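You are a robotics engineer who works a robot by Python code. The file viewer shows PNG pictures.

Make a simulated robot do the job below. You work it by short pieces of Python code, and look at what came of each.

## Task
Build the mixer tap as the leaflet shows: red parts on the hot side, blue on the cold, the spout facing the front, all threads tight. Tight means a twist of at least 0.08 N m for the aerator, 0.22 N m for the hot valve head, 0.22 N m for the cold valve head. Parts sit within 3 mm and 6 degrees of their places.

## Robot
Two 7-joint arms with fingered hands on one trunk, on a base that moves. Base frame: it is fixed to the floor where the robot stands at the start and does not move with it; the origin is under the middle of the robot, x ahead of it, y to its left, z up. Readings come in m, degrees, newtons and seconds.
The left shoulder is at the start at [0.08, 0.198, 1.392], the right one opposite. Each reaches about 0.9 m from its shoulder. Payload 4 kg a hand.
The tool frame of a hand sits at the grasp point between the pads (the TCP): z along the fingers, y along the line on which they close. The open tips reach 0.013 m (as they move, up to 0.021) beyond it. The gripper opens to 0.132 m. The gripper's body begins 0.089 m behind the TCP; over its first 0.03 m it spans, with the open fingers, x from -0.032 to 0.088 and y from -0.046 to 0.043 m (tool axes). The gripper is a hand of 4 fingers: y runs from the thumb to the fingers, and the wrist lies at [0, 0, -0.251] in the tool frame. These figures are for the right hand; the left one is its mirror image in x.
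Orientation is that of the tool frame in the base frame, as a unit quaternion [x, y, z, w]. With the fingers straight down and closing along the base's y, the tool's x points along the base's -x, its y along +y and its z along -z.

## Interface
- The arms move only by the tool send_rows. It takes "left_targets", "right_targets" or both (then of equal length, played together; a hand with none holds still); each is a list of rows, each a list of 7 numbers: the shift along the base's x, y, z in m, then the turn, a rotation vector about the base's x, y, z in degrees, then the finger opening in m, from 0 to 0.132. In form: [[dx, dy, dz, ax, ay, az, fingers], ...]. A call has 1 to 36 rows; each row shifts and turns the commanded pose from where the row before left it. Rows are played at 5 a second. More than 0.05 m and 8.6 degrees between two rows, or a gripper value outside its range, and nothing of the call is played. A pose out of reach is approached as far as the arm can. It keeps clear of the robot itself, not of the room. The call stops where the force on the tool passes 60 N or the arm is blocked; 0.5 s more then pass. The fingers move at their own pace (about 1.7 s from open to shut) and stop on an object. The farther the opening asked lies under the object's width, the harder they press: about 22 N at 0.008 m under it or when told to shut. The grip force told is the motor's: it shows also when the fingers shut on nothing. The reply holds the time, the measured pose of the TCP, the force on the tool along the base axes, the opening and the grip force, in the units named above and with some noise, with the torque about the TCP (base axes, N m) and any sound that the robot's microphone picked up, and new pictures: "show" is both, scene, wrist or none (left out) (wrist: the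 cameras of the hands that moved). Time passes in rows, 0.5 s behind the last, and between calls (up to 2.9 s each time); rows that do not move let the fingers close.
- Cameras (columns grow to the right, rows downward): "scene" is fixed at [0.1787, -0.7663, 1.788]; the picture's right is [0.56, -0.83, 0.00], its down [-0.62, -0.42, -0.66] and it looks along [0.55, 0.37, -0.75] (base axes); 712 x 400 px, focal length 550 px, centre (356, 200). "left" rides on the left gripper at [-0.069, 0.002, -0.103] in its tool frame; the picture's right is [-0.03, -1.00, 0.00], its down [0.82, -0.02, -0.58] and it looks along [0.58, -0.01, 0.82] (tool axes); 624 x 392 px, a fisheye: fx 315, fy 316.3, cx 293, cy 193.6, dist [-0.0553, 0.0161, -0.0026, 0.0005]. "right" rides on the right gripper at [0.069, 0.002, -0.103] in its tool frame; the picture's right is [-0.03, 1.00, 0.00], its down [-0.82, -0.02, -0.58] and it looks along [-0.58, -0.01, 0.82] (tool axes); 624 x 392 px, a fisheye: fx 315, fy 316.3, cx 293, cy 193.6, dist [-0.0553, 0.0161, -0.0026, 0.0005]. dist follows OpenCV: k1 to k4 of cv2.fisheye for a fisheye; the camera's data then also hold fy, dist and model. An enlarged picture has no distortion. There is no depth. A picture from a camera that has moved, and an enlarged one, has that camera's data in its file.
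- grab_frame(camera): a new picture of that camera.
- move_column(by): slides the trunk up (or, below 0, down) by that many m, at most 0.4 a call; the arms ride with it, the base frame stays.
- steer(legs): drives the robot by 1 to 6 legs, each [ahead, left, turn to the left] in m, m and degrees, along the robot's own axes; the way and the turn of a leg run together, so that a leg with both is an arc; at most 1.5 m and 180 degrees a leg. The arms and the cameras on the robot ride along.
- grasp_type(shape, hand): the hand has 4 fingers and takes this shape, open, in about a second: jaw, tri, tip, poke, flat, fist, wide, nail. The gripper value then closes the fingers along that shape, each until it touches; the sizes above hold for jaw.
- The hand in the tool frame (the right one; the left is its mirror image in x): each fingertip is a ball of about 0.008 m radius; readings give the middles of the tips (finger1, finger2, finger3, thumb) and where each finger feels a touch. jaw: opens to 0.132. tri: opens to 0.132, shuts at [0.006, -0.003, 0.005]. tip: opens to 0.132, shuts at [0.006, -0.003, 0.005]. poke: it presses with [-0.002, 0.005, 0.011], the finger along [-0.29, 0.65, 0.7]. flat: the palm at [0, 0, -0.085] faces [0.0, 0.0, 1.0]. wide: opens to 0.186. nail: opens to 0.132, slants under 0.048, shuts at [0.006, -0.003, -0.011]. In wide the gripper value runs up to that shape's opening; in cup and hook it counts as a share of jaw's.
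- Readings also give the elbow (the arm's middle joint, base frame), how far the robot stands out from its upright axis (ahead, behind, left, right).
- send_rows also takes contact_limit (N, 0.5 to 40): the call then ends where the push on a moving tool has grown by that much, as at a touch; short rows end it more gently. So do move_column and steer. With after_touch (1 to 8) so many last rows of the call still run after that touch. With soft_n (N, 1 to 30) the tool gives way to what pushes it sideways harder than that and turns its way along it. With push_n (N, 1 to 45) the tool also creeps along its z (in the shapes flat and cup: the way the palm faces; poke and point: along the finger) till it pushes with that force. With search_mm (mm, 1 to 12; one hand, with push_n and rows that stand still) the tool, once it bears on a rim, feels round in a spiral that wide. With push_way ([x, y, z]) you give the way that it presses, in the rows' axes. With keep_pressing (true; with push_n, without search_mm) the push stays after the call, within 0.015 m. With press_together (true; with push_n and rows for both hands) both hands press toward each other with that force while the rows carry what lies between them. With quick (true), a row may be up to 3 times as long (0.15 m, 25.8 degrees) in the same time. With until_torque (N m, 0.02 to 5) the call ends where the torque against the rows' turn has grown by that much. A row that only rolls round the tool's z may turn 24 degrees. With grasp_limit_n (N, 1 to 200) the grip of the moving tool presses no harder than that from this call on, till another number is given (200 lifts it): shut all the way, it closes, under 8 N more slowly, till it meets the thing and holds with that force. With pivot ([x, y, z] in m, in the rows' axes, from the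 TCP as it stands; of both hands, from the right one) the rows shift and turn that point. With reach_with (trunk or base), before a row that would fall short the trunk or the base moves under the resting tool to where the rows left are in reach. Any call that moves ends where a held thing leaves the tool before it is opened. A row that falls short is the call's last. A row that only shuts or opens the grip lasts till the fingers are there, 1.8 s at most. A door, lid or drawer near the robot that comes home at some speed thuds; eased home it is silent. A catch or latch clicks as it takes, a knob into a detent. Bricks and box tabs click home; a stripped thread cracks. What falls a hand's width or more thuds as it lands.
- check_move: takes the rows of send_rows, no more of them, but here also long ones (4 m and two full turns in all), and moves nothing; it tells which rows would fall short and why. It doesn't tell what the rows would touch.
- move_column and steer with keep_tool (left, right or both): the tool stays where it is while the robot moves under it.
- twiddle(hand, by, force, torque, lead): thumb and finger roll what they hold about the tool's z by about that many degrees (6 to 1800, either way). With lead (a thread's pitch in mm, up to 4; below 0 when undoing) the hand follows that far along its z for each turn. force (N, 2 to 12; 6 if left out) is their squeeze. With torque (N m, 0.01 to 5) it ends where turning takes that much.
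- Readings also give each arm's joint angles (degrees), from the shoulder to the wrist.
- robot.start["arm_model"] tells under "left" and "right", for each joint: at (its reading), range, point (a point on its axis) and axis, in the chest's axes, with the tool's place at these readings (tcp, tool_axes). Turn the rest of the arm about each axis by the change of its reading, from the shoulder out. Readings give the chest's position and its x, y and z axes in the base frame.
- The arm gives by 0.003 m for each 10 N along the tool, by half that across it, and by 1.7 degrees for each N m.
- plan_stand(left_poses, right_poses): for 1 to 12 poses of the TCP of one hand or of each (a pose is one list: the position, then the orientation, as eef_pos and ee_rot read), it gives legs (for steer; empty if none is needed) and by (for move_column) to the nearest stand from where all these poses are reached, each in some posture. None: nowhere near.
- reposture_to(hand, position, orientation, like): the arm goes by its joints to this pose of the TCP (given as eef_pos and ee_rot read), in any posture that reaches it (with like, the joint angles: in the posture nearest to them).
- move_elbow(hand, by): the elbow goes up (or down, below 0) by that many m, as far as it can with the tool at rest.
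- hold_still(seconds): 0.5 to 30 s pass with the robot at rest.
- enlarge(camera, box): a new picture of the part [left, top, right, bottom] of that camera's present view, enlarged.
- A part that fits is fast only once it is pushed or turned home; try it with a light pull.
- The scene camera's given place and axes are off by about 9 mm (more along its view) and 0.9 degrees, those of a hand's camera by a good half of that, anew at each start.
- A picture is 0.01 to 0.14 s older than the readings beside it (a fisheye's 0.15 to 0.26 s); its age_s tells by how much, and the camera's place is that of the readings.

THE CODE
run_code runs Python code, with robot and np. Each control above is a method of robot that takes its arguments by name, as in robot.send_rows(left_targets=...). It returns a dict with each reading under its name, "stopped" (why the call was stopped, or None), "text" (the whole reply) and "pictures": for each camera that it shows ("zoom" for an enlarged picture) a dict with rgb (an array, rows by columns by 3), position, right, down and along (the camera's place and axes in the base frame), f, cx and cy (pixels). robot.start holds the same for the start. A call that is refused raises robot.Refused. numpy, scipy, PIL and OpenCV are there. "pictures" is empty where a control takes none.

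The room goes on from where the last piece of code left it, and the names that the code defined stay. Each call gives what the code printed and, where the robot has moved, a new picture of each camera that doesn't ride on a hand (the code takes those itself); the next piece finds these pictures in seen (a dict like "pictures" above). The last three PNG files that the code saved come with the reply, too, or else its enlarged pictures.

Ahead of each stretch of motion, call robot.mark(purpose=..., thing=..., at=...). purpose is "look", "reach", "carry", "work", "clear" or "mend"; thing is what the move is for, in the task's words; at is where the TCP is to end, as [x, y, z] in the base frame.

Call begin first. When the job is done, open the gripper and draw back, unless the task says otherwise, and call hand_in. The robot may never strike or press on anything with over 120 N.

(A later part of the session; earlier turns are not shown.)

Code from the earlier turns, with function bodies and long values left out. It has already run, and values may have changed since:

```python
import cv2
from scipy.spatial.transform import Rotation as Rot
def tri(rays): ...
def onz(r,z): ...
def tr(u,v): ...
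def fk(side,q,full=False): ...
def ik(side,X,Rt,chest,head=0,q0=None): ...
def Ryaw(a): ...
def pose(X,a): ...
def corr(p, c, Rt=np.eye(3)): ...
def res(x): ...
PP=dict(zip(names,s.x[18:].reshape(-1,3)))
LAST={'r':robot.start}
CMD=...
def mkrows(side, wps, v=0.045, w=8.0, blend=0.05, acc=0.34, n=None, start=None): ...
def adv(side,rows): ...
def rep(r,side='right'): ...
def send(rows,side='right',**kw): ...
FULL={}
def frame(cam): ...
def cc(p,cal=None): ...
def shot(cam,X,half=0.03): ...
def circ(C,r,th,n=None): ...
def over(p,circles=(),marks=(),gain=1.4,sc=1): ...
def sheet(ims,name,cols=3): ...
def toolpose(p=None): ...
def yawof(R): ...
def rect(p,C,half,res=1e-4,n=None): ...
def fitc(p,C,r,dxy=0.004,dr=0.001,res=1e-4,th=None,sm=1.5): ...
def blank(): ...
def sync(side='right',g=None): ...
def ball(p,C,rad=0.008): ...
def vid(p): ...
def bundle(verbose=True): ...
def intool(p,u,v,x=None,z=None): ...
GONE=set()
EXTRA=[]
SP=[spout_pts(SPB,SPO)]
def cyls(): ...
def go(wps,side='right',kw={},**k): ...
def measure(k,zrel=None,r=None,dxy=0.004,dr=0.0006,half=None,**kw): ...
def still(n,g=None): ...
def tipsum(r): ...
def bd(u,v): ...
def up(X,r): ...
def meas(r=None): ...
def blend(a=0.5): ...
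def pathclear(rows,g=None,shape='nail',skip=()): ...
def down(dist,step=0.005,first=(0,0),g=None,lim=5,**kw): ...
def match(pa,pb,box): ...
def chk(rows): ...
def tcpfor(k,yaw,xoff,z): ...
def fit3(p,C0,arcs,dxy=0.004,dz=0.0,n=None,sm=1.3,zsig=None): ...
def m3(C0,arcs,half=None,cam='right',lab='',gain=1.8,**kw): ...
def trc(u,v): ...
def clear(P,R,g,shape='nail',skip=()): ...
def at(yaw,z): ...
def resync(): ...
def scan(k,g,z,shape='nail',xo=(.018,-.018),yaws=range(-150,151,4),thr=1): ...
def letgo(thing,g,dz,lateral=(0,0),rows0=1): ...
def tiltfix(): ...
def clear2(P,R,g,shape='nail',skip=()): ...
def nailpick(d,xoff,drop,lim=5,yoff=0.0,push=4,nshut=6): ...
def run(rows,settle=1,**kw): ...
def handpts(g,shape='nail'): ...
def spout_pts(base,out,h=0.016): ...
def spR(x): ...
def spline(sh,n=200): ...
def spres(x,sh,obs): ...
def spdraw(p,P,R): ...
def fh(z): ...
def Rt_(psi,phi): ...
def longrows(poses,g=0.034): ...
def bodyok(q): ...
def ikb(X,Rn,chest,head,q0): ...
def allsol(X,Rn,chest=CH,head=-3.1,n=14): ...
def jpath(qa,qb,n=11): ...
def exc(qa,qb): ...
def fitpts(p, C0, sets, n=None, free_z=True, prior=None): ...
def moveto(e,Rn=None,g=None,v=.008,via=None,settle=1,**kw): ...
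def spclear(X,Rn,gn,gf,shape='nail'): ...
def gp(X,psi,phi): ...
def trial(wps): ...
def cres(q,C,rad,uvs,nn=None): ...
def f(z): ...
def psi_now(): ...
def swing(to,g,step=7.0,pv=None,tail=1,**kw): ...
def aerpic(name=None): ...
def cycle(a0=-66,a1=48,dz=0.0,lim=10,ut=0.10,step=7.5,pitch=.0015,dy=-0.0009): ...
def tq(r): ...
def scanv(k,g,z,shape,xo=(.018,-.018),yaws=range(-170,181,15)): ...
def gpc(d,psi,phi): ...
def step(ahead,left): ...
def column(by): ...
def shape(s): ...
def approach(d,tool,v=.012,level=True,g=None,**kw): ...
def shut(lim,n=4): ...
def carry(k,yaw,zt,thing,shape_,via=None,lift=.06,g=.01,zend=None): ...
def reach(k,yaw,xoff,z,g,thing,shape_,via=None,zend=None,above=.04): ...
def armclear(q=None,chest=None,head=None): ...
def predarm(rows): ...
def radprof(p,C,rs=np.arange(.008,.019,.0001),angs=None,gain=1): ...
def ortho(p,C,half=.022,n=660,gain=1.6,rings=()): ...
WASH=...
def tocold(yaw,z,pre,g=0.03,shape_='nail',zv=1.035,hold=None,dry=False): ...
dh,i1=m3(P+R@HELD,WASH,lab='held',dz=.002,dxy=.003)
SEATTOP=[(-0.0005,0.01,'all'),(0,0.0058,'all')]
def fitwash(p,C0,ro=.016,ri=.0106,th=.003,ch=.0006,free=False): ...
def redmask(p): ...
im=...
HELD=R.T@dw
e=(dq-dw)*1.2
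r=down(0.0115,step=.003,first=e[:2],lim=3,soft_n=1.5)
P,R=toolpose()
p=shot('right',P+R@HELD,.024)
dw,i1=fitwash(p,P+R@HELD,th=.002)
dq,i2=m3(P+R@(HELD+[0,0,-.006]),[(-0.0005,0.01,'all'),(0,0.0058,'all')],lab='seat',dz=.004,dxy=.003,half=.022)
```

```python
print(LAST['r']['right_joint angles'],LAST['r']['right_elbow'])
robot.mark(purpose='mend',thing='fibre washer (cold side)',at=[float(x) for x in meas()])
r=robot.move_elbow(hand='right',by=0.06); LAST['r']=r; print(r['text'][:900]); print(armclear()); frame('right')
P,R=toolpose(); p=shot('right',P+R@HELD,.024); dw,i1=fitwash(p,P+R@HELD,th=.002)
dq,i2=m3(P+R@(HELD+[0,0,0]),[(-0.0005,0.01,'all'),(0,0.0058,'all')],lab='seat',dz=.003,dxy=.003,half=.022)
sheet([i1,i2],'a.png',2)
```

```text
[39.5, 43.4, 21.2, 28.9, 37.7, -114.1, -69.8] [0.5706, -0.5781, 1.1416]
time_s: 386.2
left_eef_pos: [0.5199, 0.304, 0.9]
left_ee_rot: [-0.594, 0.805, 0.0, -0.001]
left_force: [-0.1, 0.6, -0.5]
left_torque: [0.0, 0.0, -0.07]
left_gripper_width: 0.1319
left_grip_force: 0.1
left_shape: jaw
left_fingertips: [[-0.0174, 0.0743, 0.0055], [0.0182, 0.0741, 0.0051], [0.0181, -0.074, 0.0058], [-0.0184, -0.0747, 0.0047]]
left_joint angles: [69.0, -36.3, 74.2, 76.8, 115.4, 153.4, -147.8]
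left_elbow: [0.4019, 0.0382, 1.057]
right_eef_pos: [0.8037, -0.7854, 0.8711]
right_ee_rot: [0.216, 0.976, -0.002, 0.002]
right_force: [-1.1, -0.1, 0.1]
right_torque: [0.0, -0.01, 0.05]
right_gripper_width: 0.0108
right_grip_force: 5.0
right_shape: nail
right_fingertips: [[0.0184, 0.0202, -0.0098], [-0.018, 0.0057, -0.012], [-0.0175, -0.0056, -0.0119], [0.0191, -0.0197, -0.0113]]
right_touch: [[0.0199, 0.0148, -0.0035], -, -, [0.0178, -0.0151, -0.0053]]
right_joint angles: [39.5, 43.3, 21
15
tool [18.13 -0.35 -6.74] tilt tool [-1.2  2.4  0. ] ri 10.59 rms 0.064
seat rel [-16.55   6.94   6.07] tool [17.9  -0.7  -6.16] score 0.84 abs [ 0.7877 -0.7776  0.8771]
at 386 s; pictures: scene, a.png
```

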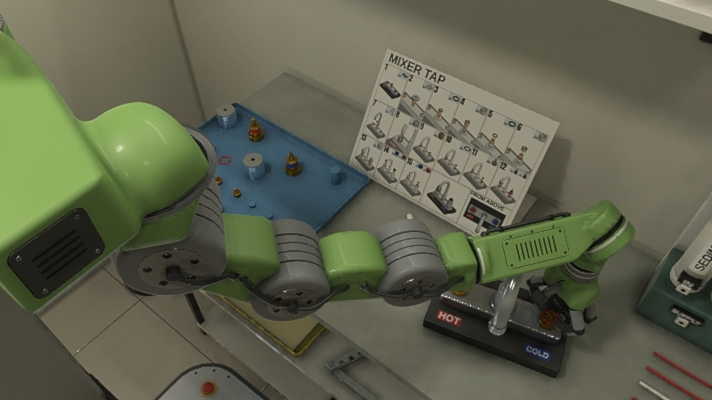

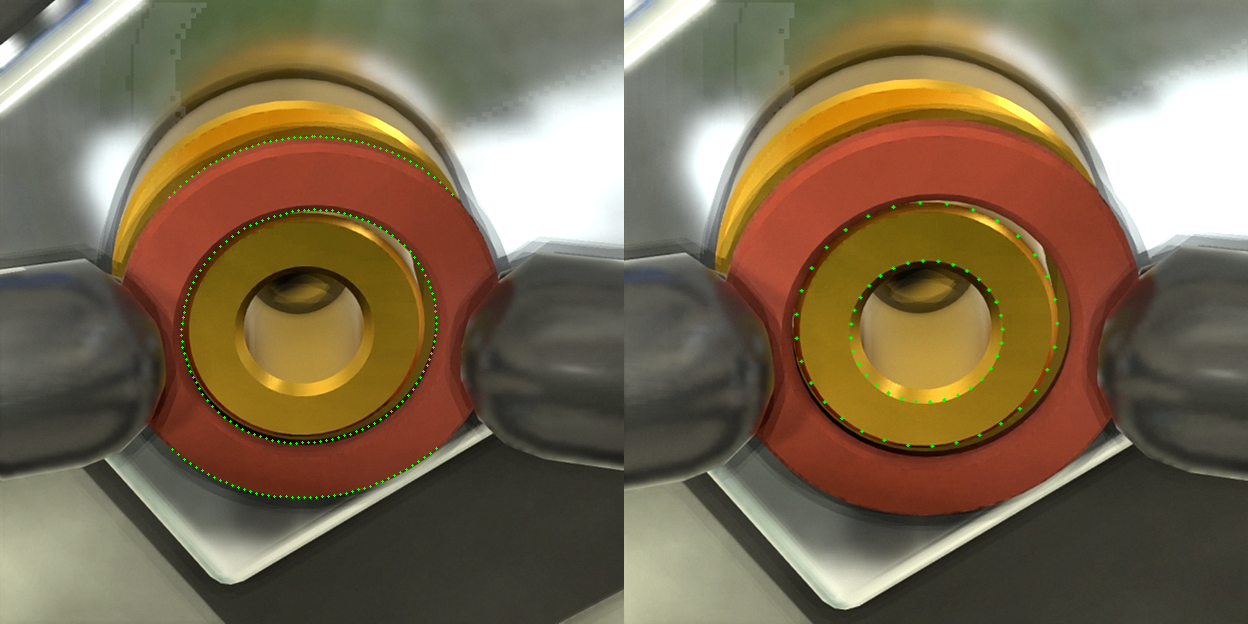

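```python
print(r['text'][880:]); 
am=robot.start['arm_model']['right']; print([j['range'] for j in am['joints']] if 'joints' in am else am)
q=r['right_joint angles']; ch=np.array(r['chest position']); pp=ch+fk('right',q,True)[2]@Rot.from_euler('z',-3.2,degrees=True).as_matrix().T; print(pp.round(3))
blank()
```

```text
les: [39.5, 43.3, 21.3, 28.9, 37.7, -114.2, -69.8]
right_elbow: [0.5706, -0.5781, 1.1416]
trunk travel left (down, up): [-0.712, 0.128]
robot x, y, heading: [0.2977, -0.1849, -3.0]
stands out: [0.589, 0.275, 0.594, 0.641]
chest position: [0.2988, -0.186, 1.3018]
chest axes: [[0.9987, -0.0518, -0.0016], [0.0518, 0.9987, 0.0007], [0.0016, -0.0008, 1.0]]
{'at': [17.34, -40.55, 68.95, 88.37, 110.46, 158.9, 3.1], 'range': [[-107.0, 107.0], [-66.0, 124.0], [-26.0, 95.0], [2.0, 147.0], [-164.0, 164.0], [-164.0, 164.0], [-172.0, 172.0]], 'point': [[0.0767, -0.197, 0.1004], [0.0769, -0.1971, 0.0004], [-0.027, -0.1646, -0.1275], [0.0798, -0.1979, -0.2578], [0.1785, -0.2287, -0.2458], [0.3551, -0.2839, -0.1519], [0.3553, -0.2839, -0.2219]], 'axis': [[0.0022, -0.0003, -1.0], [-0.298, -0.9546, -0.0003], [-0.298, -0.9546, -0.0003], [-0.298, -0.9546, -0.0003], [0.8512, -0.2659, 0.4525], [0.8665, 0.0468, -0.497], [0.0036, -0.0002, -1.0]], 'slides': [False, False, False, False, False, False, False], 'tcp': [0.356, -0.2839, -0.4032], 'tool_axes': [[-1.0, 0.0, -0.0036], [0.0, 1.0, -0.0002], [0.0036, -0.0002, -1.0]]}
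[[ 0.364 -0.387  1.402]
 [ 0.365 -0.387  1.302]
 [ 0.45  -0.465  1.18 ]
 [ 0.572 -0.579  1.141]
 [ 0.646 -0.646  1.111]
 [ 0.798 -0.787  1.124]
 [ 0.798 -0.787  1.054]]
at 386 s; pictures: z.png
```

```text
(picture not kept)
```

```python
def armclear(q=None,chest=None,head=None):
    r=LAST['r']; q=r['right_joint angles'] if q is None else q; ch=np.array(r['chest position']) if chest is None else chest
    Rc=Rot.from_euler('z',r['robot x, y, heading'][2] if head is None else head,degrees=True).as_matrix(); pp=ch+fk('right',q,True)[2]@Rc.T
    seg=np.linspace(pp[4],pp[5],40); return round(1000*(np.linalg.norm(seg[:,None]-SP[0][None],axis=2).min()-.011-.036))
print('now',armclear())
q0=np.array(r['right_joint angles']); X=meas(); 
for dz in(0,.01,.02,.03,.04):
    q,e=ikb(X-[0,0,.007],CMD['right']['R'],ch+[0,0,dz],-3.0,q0); print(dz,q.round(0),round(e,2),armclear(q,ch+[0,0,dz]))
blank()
```

```text
now 1
0 [  39.   45.   18.   28.   36. -112.  -71.] 0.0 -4
0.01 [  39.   46.   16.   27.   35. -109.  -72.] 0.0 0
0.02 [  39.   47.   14.   27.   34. -107.  -73.] 0.0 3
0.03 [  39.   49.   12.   26.   33. -105.  -74.] 0.0 7
0.04 [  39.   50.    9.   25.   32. -102.  -76.] 0.0 11
at 386 s; pictures: z.png
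```

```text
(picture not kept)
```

```python
CMD['right']['p']=meas()
r=send([[0,0,.005,0,0,0,0]])
r=robot.move_column(by=0.04,keep_tool='right'); LAST['r']=r; rep(r,'right'); print(r['chest position'],r['right_joint angles'],armclear()); frame('right'); CMD['right']['p']=meas()
P,R=toolpose(); p=shot('right',P+R@HELD,.024); dw,i1=fitwash(p,P+R@HELD,th=.002)
dq,i2=m3(PP['cold']+[0,0,.008],[(-0.0005,0.01,'far'),(0,0.0058,'all')],lab='seat',dz=.003,dxy=.004,half=.022)
print((dq-dw)*1e3); sheet([i1,i2],'a.png',2)
```

```text
t 386.7 stop None pos [0.8038, -0.7862, 0.8756] cmd [ 0.804  -0.785   0.8761] dR [-0.16 -0.2   0.18] F [-0.2, -0.1, 0.6] T [-0.01, -0.01, -0.01] w 0.0108 gf 5.7
  > right joints allow a turn about the tool's z of: [240.0, -100.0]
t 387.9 stop None pos [0.8024, -0.7848, 0.8763] cmd [ 0.804  -0.785   0.8761] dR [-0.05 -0.22  0.04] F [0.0, 0.2, 0.6] T [-0.01, 0.01, 0.01] w 0.0108 gf 4.6
[0.2991, -0.1858, 1.3395] [39.5, 45.2, 17.7, 24.9, 33.6, -106.0, -74.0] 19
tool [18.28 -0.31 -7.01] tilt tool [-1.9  2.   0. ] ri 10.48 rms 0.045
seat rel [-16.5    6.75   2.15] tool [17.79 -0.86 -2.22] score 0.99 abs [ 0.7871 -0.7777  0.8784]
[ 0.2226 -0.7206 -4.7893]
at 388 s; pictures: scene, a.png
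```

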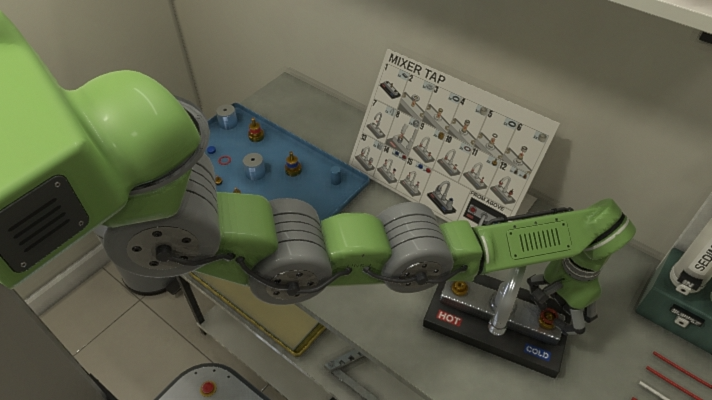

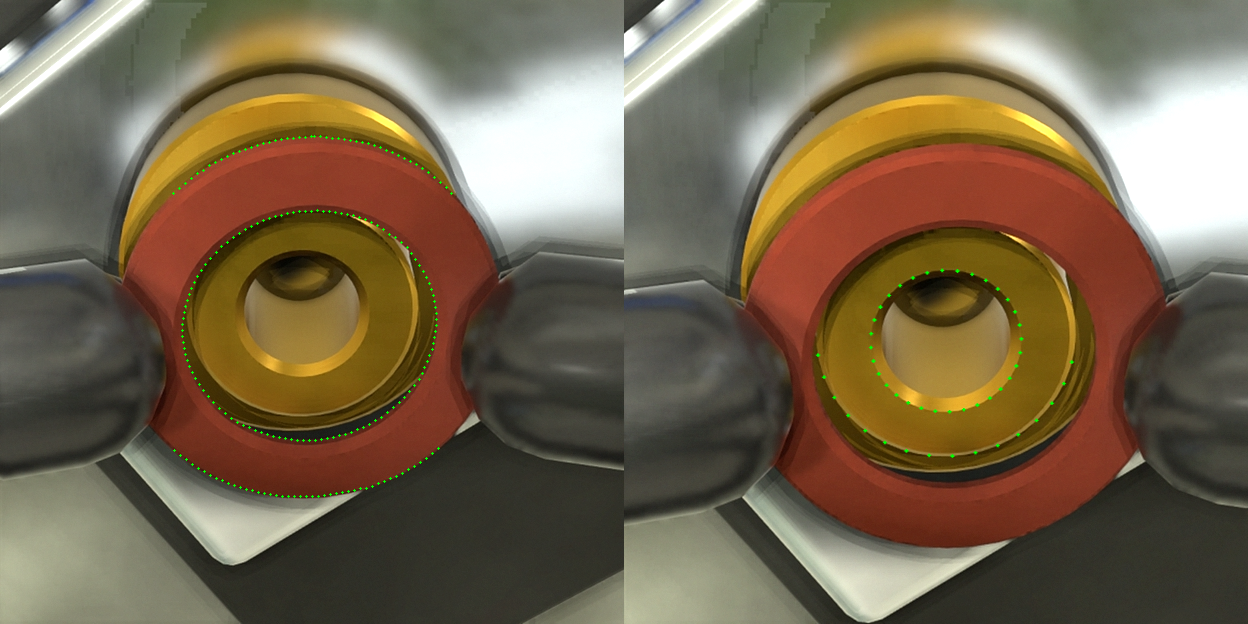

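```python
robot.mark(purpose='carry',thing='fibre washer (cold side)',at=[float(x) for x in meas()-[0,0,.012]])
e=(dq-dw)
r=down(0.012,step=.003,first=e[:2],lim=3,soft_n=1.5); tipsum(r); print(armclear())
P,R=toolpose(); p=shot('right',P+R@HELD,.024); dw,i1=fitwash(p,P+R@HELD,th=.002)
dq,i2=m3(P+R@(HELD+[0,0,-.006]),[(-0.0005,0.01,'all'),(0,0.0058,'all')],lab='seat',dz=.004,dxy=.003,half=.022)
sheet([i1,i2],'a.png',2)
```

```text
t 389.2 stop None pos [0.8026, -0.7849, 0.8666] cmd [ 0.8032 -0.7854  0.8643] dR [-0.16 -0.2   0.04] F [1.1, -0.7, 2.3] T [0.03, 0.01, -0.01] w 0.0109 gf 4.9
  > right joints allow a turn about the tool's z of: [250.0, -90.0]
tips [[0.0184, 0.0202, -0.0098], [-0.018, 0.0057, -0.012], [-0.0175, -0.0056, -0.0119], [0.0191, -0.0197, -0.0113]] [('right_touch', [[0.0194, 0.0144, -0.0038], None, None, [0.0193, -0.0152, -0.0055]])]
13
tool [18.88 -0.25 -9.52] tilt tool [-3.6 -0.9  0. ] ri 11.05 rms 0.734
seat rel [-16.5    7.39  12.34] tool [ 18.05  -0.3  -12.38] score 1.1 abs [ 0.786  -0.7792  0.8786]
at 389 s; pictures: scene, a.png
```

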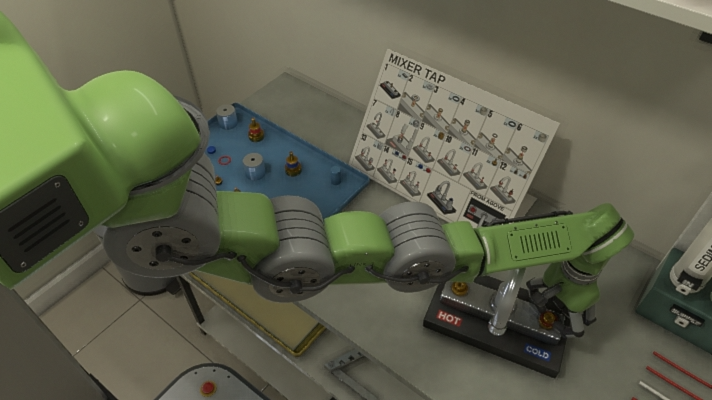

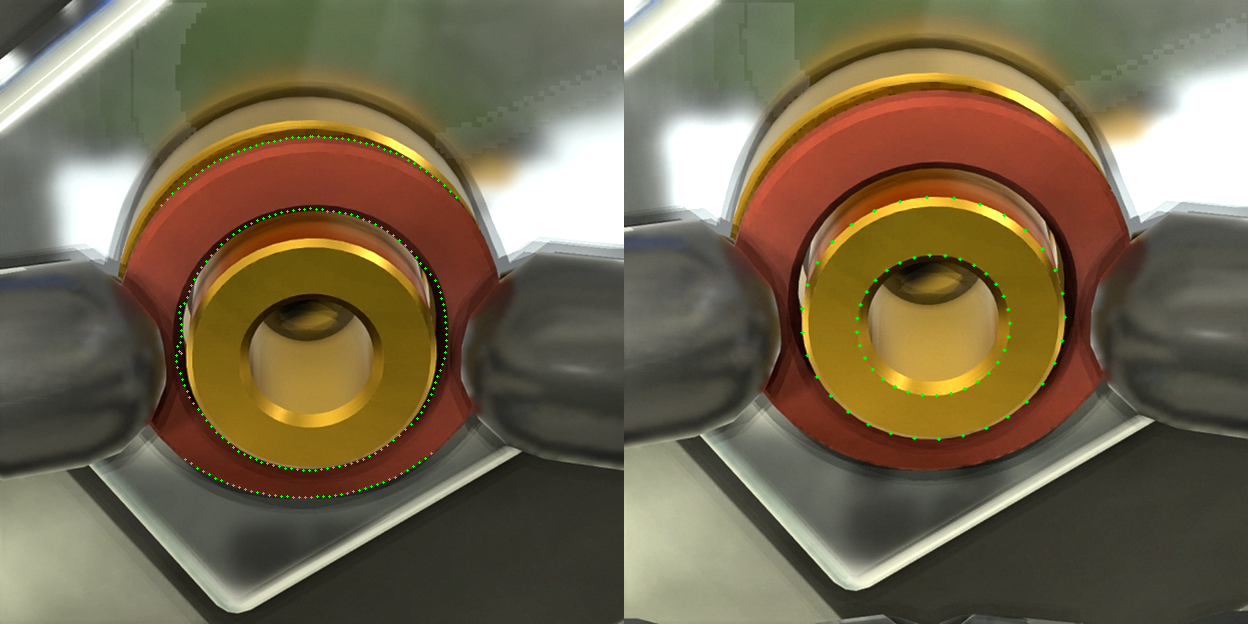

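```python
r=letgo('fibre washer (cold side)',0.043,0.04,rows0=4)
frame('right');P,R=toolpose()
dq,i1=m3(PP['cold']+[0,0,.008],SEATTOP,lab='seat',dz=.003,dxy=.004,half=.026)
p=shot('right',PP['cold'],.024)
sheet([i1,ortho(p,P+dq-[0,0,.006],rings=(.016,))],'a.png',2)
```

```text
t 391.8 stop None pos [0.8008, -0.7856, 0.9042] cmd [ 0.8026 -0.7857  0.9064] dR [-0.19 -0.31  0.04] F [-0.2, -0.3, -0.1] T [-0.02, -0.02, 0.0] w 0.0428 gf 0.0
  > right joints allow a turn about the tool's z of: [250.0, -100.0]
seat rel [-15.55   7.23 -25.37] tool [17.27  0.04 25.29] score 1.06 abs [ 0.7873 -0.778   0.8795]
at 392 s; pictures: scene, a.png
```

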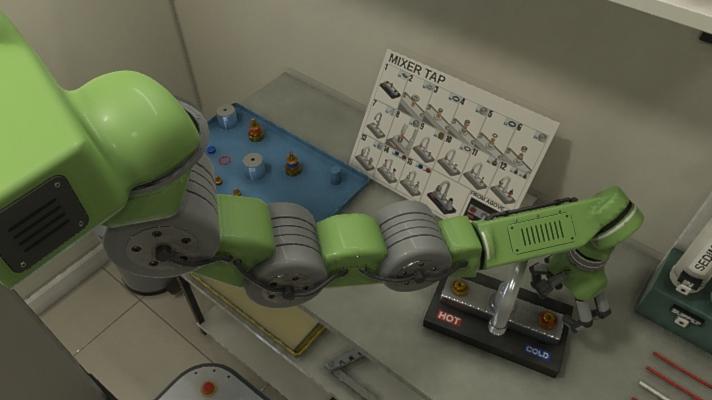

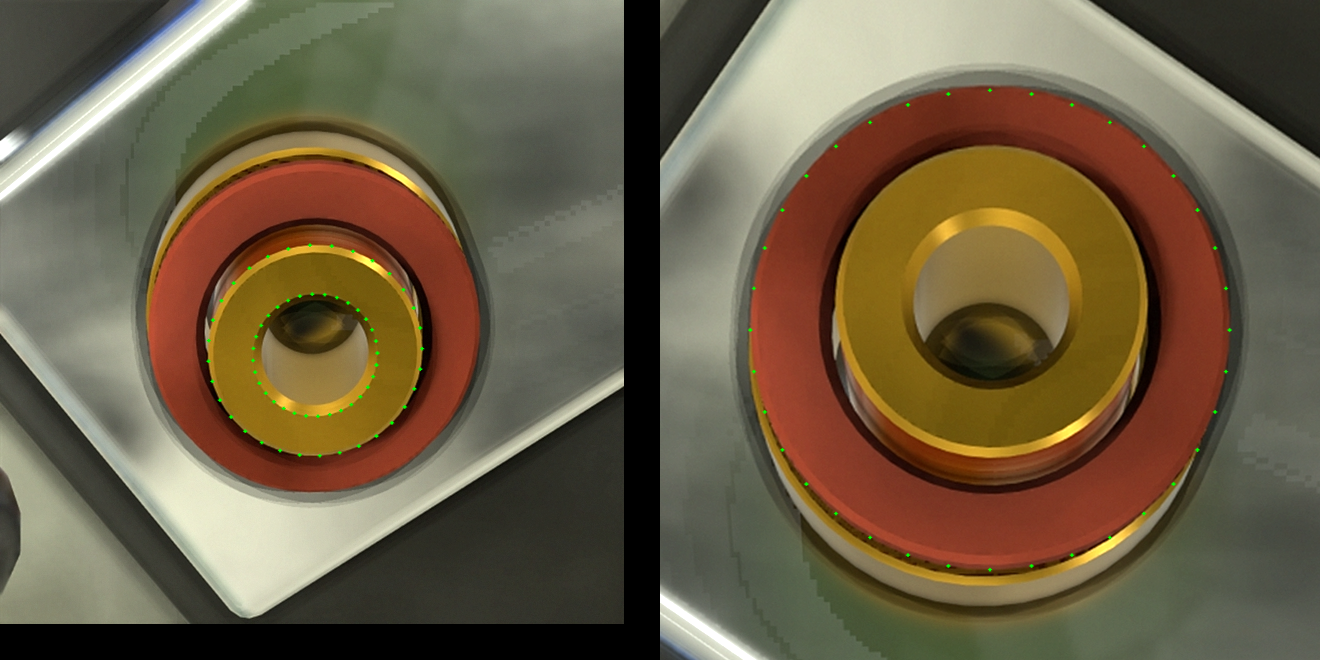

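```python
EXTRA.append(('coldw',PP['cold']+[0,0,.002],.016))
A=tcpfor('w2',-70,.018,.905); robot.mark(purpose='reach',thing='fibre washer (hot side)',at=[float(A[0]),float(A[1]),0.801])
B=A-[.006,.11,0]
rows=mkrows('right',[((0.825,-0.79,1.02),Ryaw(-25),.043),((0.835,-0.66,1.035),Ryaw(-25)),((0.81,-0.48,0.99),),(B+[0,-.08,.02],Ryaw(-70)),(B,)],blend=.05)
pc=pathclear(rows,None,'nail',skip=('cold','coldseat','coldw')); pa=predarm(rows); print(len(rows),min(pc[1:]),min(pa[0]))
print([clear(B+[0,y,0],Ryaw(-70),.043) for y in(0,.04,.08,.11)])
if min(pc[1:])[0]>6:
    r=run(rows,settle=0); r=step(0,.11)
    P,R=toolpose(); d,i1=m3(PP['w2']-[0,0,.001],WASH,lab='w2',dz=.003,dxy=.008)
    sheet([i1,over(FULL['right'],gain=1.6)],'a.png',2)
```

```text
21 (12.5, 'spoutarch') 50
[(53.8, 'hb'), (54.4, 'sh1'), (55.8, 'sh1'), (63.5, 'sh1')]
t 397.2 stop None pos [0.8016, -0.0691, 0.9052] cmd [ 0.8009 -0.0665  0.905 ] dR [-0.19  0.13 -0.05] F [0.0, -0.6, -0.2] T [0.02, 0.04, -0.01] w 0.0428 gf 0.1
  > right joints allow a turn about the tool's z of: [120.0, -230.0]
base [0.301, -0.0732, -3.1] chest [0.3053, -0.0699, 1.3393] None [0.808  0.0454 0.9048]
w2 rel [ -8.48  16.95 -97.54] tool [19.48 -2.06 97.41] score 0.71 abs [0.8003 0.0629 0.8074]
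at 399 s; pictures: scene, a.png
```

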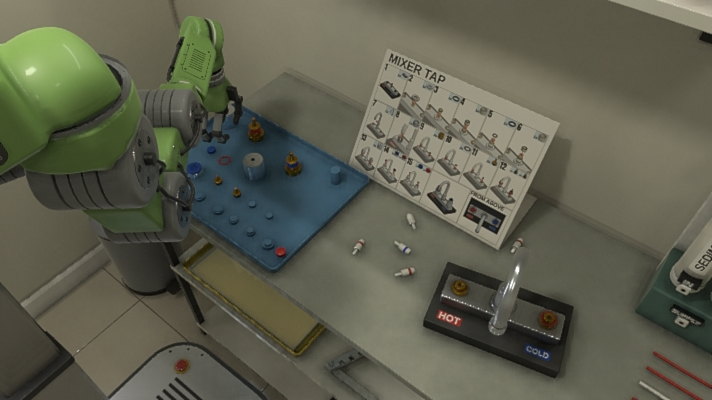

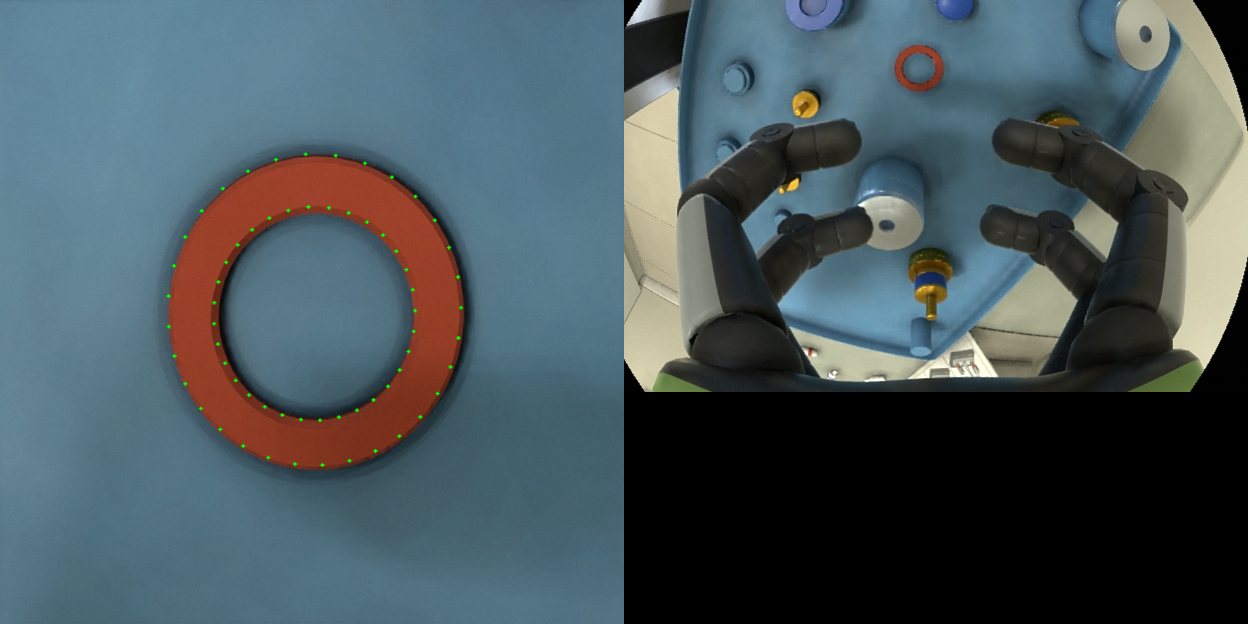

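```python
V2={}
V2['hb']=shot('right',np.r_[PP['hb'][:2],.84],.045); V2['j2']=shot('right',PP['j2'],.025); V2['sh1']=shot('right',PP['sh1']-[0,0,.02],.045); V2['kb']=shot('right',PP['kb'],.03)
R=CMD['right']['R']; e=d-R@[.0183,0,.012]; c=CMD['right']['p'].copy()
rows=mkrows('right',[(c+[e[0],e[1],-.04],None,.042),(c+e,)],v=.025,blend=.02)
print(min(pathclear(rows,None,'nail',skip=('w2',))), clear(c+e-[0,0,.016],R,.042,'nail',('w2',)))
r=run(rows)
P,R=toolpose(); d,i1=m3(P+R@[.0183,0,.012],WASH,lab='w2',dz=.003,dxy=.004)
sheet([i1]+[over(V2[k],gain=1.6) for k in('hb','j2')],'a.png',3)
```

```text
(16.5, 'j2') (10.2, 'j2')
t 400.9 stop None pos [0.8044, 0.043, 0.818] cmd [0.8058 0.0451 0.8193] dR [-0.35  0.1  -0.08] F [1.1, -0.4, -0.6] T [0.03, 0.0, -0.03] w 0.0424 gf 0.1
  > right joints allow a turn about the tool's z of: [120.0, -220.0]
w2 rel [ -5.59  18.38 -10.41] tool [19.23  1.04 10.33] score 0.69 abs [0.7997 0.0636 0.8076]
at 401 s; pictures: scene, a.png
```

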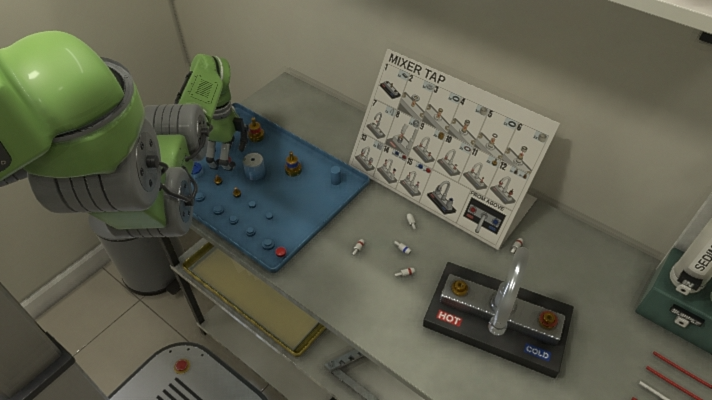

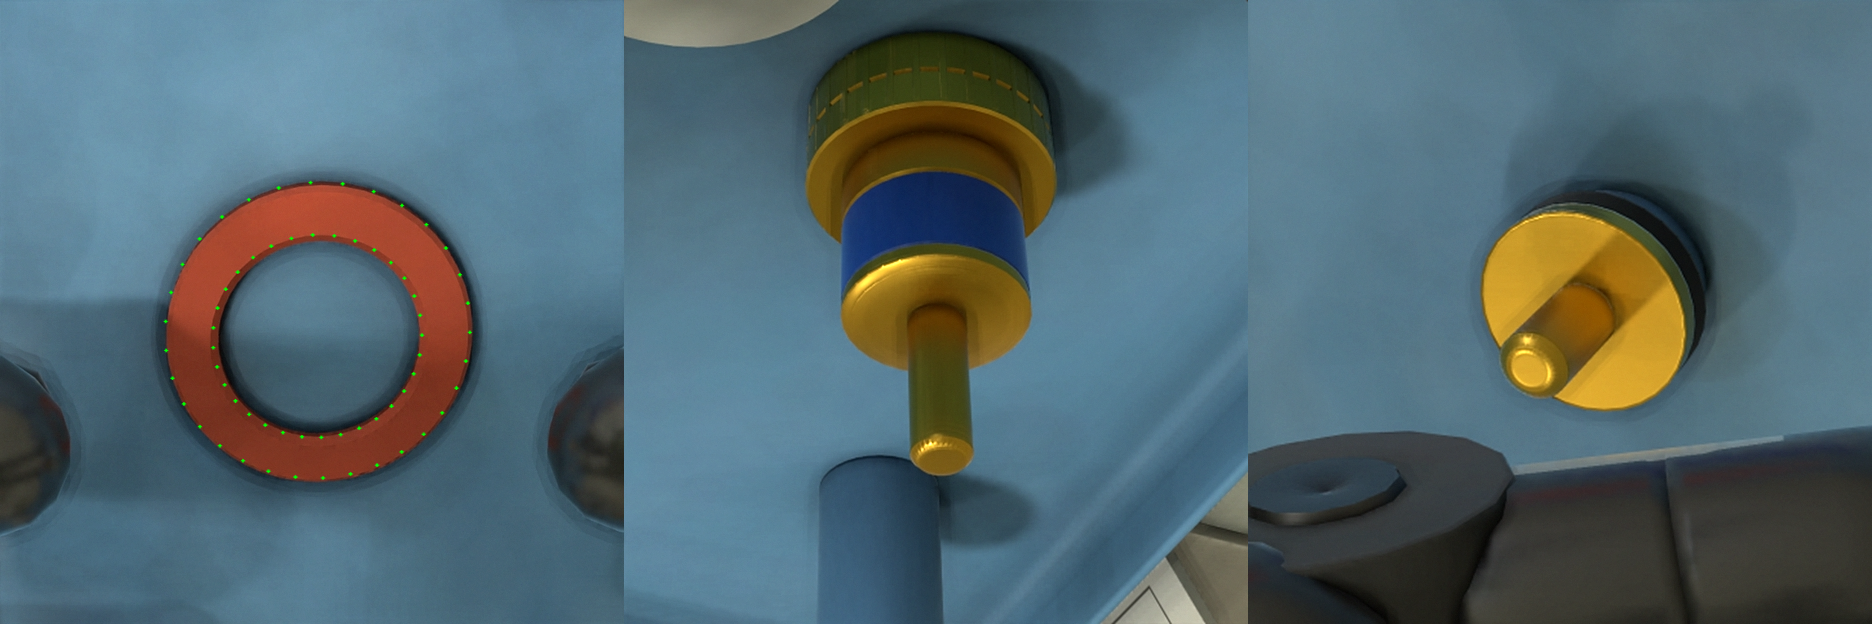

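```python
r=nailpick(d,.0183,.0135,lim=5,nshut=8)
for i in range(2):
    if r['right_grip_force']<3.5 and r['right_gripper_width']<.03: r=send(still(2,0.0),push_n=3); tipsum(r)
frame('right'); CMD['right']['p'][2]=meas()[2]
if r['right_grip_force']>3.5:
    A=tcpfor('hot',-75,.018,.868); robot.mark(purpose='carry',thing='fibre washer (hot side)',at=[float(x) for x in A])
    r=send([[0,0,.004,0,0,0,0],[0,0,.008,0,0,0,0],[0,0,.008,0,0,0,0],[0,0,.008,0,0,0,0]]); tipsum(r); frame('right')
P,R=toolpose(); p=shot('right',P+R@HELD,.024); dw,i1=fitwash(p,P+R@HELD,th=.002)
sheet([i1,over(FULL['right'],gain=1.6)],'a.png',2)
```

```text
t 402.8 stop None pos [0.8043, 0.0445, 0.8012] cmd [0.806  0.0458 0.8051] dR [-0.56 -0.01 -0.09] F [0.1, -1.2, 4.8] T [-0.02, -0.04, -0.03] w 0.0414 gf 0.0
  > right joints allow a turn about the tool's z of: [130.0, -220.0]
tips [[0.0179, 0.0282, -0.011], [-0.0184, 0.0284, -0.0103], [-0.0176, -0.0293, -0.0113], [0.0187, -0.0289, -0.0109]] [('right_touch', [[0.0202, 0.0236, -0.0034], [-0.0168, 0.0253, -0.0034], [-0.0173, -0.0254, -0.0035], None])]
t 404.9 stop None pos [0.8038, 0.0447, 0.8009] cmd [0.806  0.0458 0.8051] dR [-0.19  0.13 -0.08] F [-1.1, -0.7, 5.4] T [0.08, 0.02, 0.0] w 0.0128 gf 4.7
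  > right joints allow a turn about the tool's z of: [130.0, -220.0]
tips [[0.0179, 0.0196, -0.0114], [-0.0176, 0.006, -0.0108], [-0.0177, -0.0057, -0.012], [0.0191, -0.0194, -0.0111]] [('right_touch', [[0.0193, 0.0162, -0.0037], None, None, [0.0173, -0.0148, -0.0044]])]
t 406.2 stop None pos [0.8049, 0.0434, 0.8262] cmd [0.806  0.0458 0.8292] dR [-0.25  0.04 -0.08] F [-0.1, -0.4, -0.4] T [-0.02, 0.02, 0.06] w 0.0114 gf 4.8
  > right joints allow a turn about the tool's z of: [120.0, -220.0]
tips [[0.0175, 0.0207, -0.0106], [-0.0183, 0.006, -0.0116], [-0.0177, -0.0057, -0.012], [0.0184, -0.0188, -0.0111]] [('right_touch', [[0.0191, 0.0156, -0.0046], None, None, [0.0188, -0.0146, -0.0045]])]
tool [18.23  0.59 -6.41] tilt tool [-0.2  0.7  0. ] ri 10.65 rms 0.027
at 406 s; pictures: scene, a.png
```

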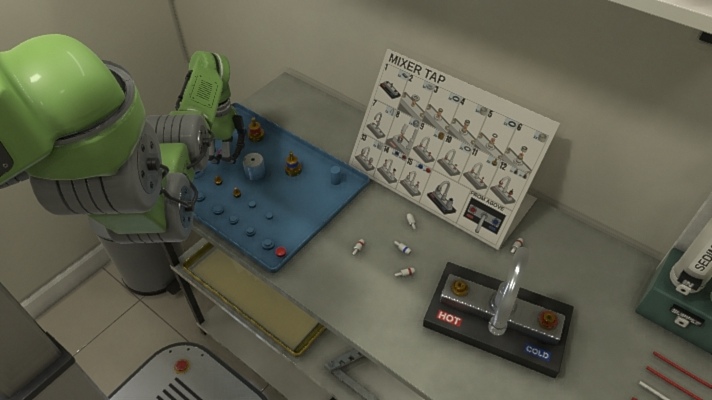

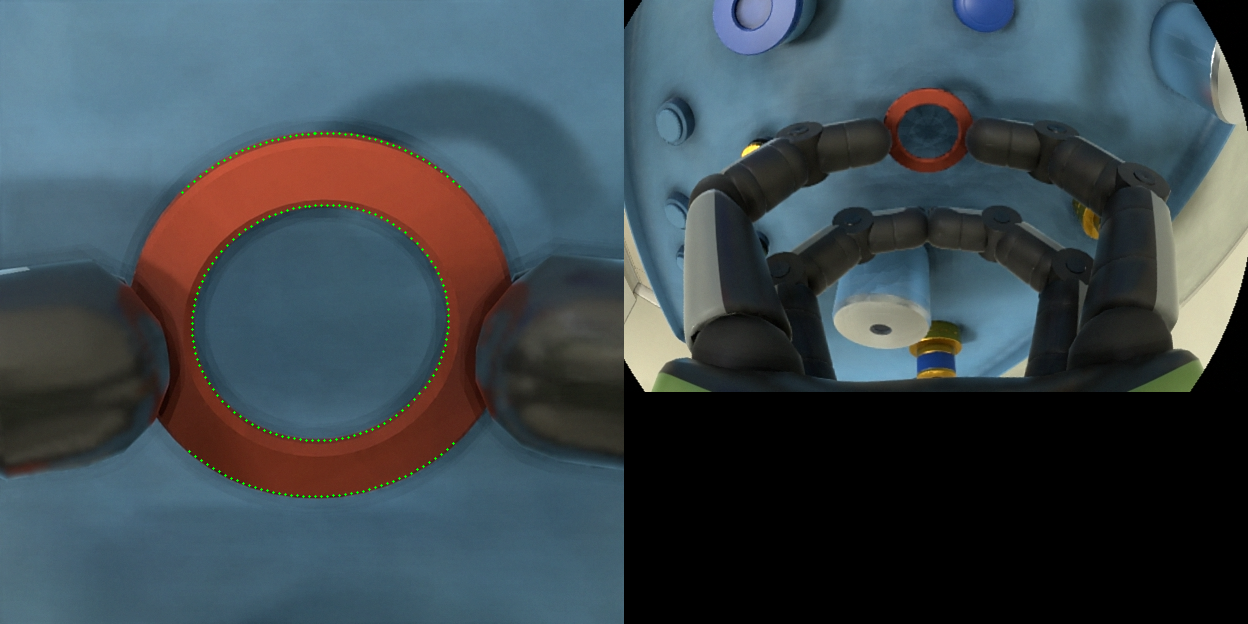

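```python
GONE.add('w2'); HELD=R.T@dw
print([(a,clear(np.r_[PP['hot'][:2],.866]-Ryaw(a)@HELD*[1,1,0],Ryaw(a),.043,'nail',('hot','hotseat','stack'))) for a in(-100,-90,-80,-70,-60)])
def tohot(yaw,z,pre,g=0.03,shape_='nail',up=.035,skip=('hot','hotseat','hotw')):
    A=np.r_[PP['hot'][:2],z]-Ryaw(yaw)@HELD*[1,1,0]
    w=pre+[(A+[0,.02,up],Ryaw(yaw)),(A,)]
    rows=mkrows('right',w,blend=.05); pc=pathclear(rows,g,shape_,skip=skip); pa=predarm(rows); print(len(rows),min(pc[1:]),pc[-1],min(pa[0]),pa[1])
    return rows,min(pc[1:])[0],min(pa[0])
c=CMD['right']['p'].copy()
rows,a,b=tohot(-78,.886,[(c+[0,0,.085],CMD['right']['R'].copy())])
if a>8 and b>10:
    r=run(rows); tipsum(r)
    P,R=toolpose(); p=shot('right',P+R@HELD,.024); dw,i1=fitwash(p,P+R@HELD,th=.002)
    dq,i2=m3(PP['hot']+[0,0,.008],SEATTOP,lab='seat',dz=.003,dxy=.005,half=.026)
    print((dq-dw)*1e3); sheet([i1,i2],'a.png',2)
```

```text
[(-100, (13.6, 'spoutarch')), (-90, (12.8, 'spoutarch')), (-80, (12.4, 'spoutarch')), (-70, (12.6, 'spoutarch')), (-60, (13.5, 'spoutarch'))]
19 (12.6, 'spoutarch') (12.6, 'spoutarch') 59 [  39.   17.   51.   26.   39. -117.  -15.]
t 411.2 stop None pos [0.7586, -0.6279, 0.8849] cmd [ 0.7604 -0.6288  0.886 ] dR [ 0.11 -0.23  0.18] F [0.2, 0.1, 0.2] T [-0.03, -0.01, 0.0] w 0.0105 gf 5.0
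  > right joints allow a turn about the tool's z of: [190.0, -160.0]
tips [[0.0177, 0.0199, -0.0101], [-0.0183, 0.006, -0.0116], [-0.0177, -0.0057, -0.012], [0.0196, -0.0198, -0.0098]] [('right_touch', [[0.0192, 0.0159, -0.0025], None, None, [0.0193, -0.0146, -0.0035]])]
tool [18.42  0.14 -6.12] tilt tool [-0.6 -0.4 -0. ] ri 10.57 rms 0.044
seat rel [-2.65 18.63 -6.41] tool [18.76  1.3   6.43] score 0.68 abs [ 0.7574 -0.6099  0.8785]
[  1.1001   0.596  -12.5437]
at 411 s; pictures: scene, a.png
```

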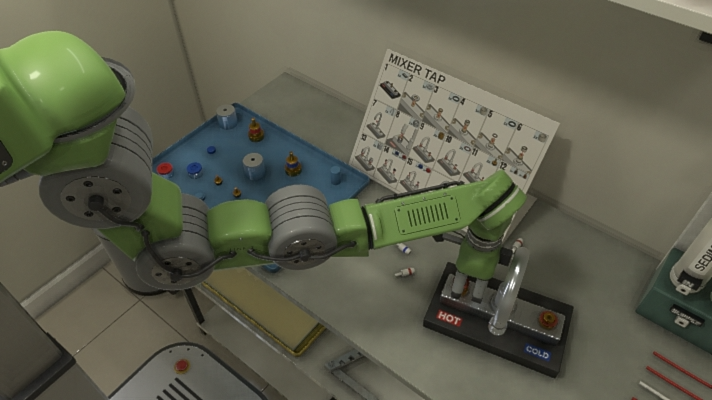

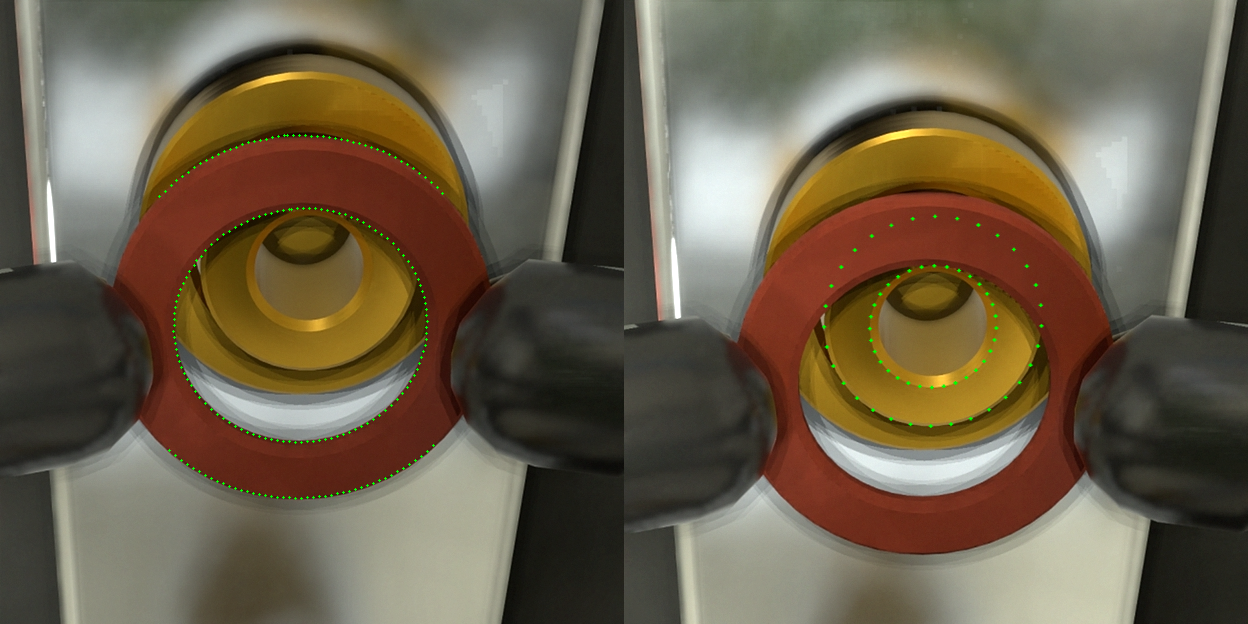

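```python
HELD=R.T@dw; e=dq-dw
r=moveto([e[0],e[1],e[2]+.004],via=[e[0],e[1],-.003],v=.006)
P,R=toolpose(); p=shot('right',P+R@HELD,.024); dw,i1=fitwash(p,P+R@HELD,th=.002)
dq,i2=m3(P+R@(HELD+[0,0,.004]),[(-0.0005,0.01,'far'),(0,0.0058,'all')],lab='seat',dz=.002,dxy=.003,half=.022)
print((dq-dw)*1e3,armclear()); sheet([i1,i2],'a.png',2)
```

```text
t 412.6 stop None pos [0.7609, -0.6294, 0.8767] cmd [ 0.761  -0.6279  0.8769] dR [ 0.11 -0.23  0.18] F [0.3, 0.2, 0.4] T [-0.01, 0.02, -0.02] w 0.0106 gf 5.2
  > right joints allow a turn about the tool's z of: [190.0, -160.0]
tool [18.4   0.15 -6.09] tilt tool [-0.6 -0.6 -0. ] ri 10.56 rms 0.043
seat rel [-3.73 15.76 -2.25] tool [16.18 -0.33  2.27] score 0.71 abs [ 0.7575 -0.6108  0.8746]
[ 0.0201 -2.2454 -8.3691] 51
at 413 s; pictures: scene, a.png
```

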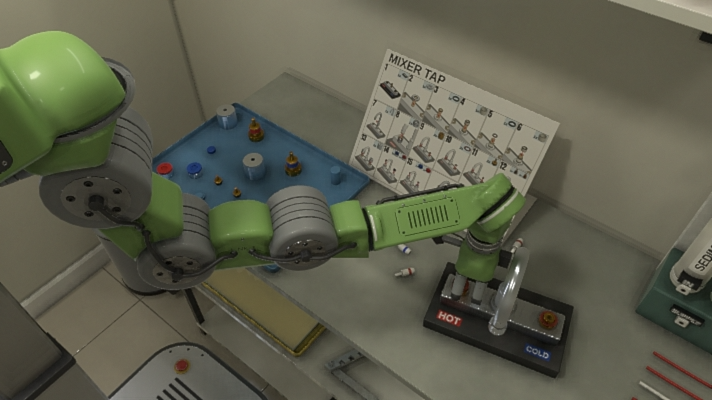

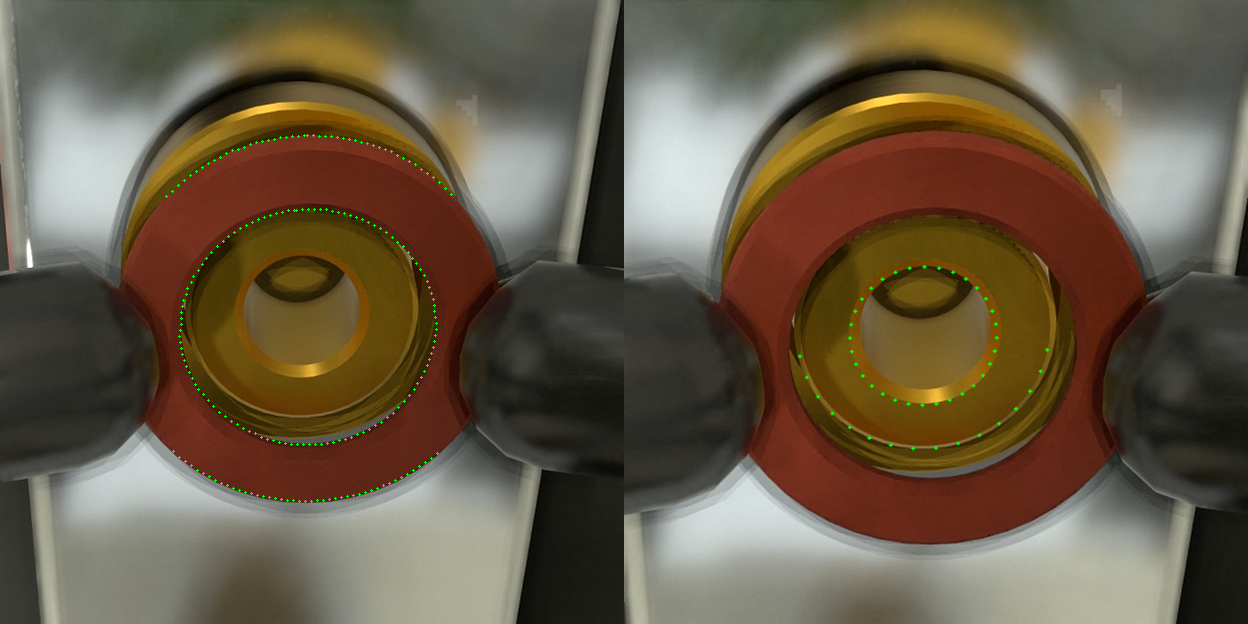

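```python
e=R@[-.0003,-.00045,0]
r=down(0.012,step=.003,first=e[:2],lim=3,soft_n=1.5); tipsum(r)
P,R=toolpose(); p=shot('right',P+R@HELD,.024)
dq,i2=m3(P+R@(HELD+[0,0,-.006]),SEATTOP,lab='seat',dz=.003,dxy=.003,half=.022)
sheet([over(p,gain=1.8),i2],'a.png',2)
```

```text
t 413.9 stop None pos [0.759, -0.6293, 0.866] cmd [ 0.7606 -0.6283  0.8649] dR [ 0.11 -0.23  0.18] F [-0.8, -0.6, 1.7] T [0.02, -0.01, -0.02] w 0.0113 gf 4.9
  > right joints allow a turn about the tool's z of: [190.0, -160.0]
tips [[0.0179, 0.0201, -0.0113], [-0.0183, 0.006, -0.0116], [-0.0177, -0.0057, -0.012], [0.0189, -0.0189, -0.0099]] [('right_touch', [[0.0188, 0.016, -0.0031], None, None, [0.0186, -0.0129, -0.0039]])]
seat rel [-2.76 18.19 11.86] tool [ 18.36   1.16 -11.86] score 0.95 abs [ 0.7568 -0.6112  0.8782]
at 414 s; pictures: scene, a.png
```

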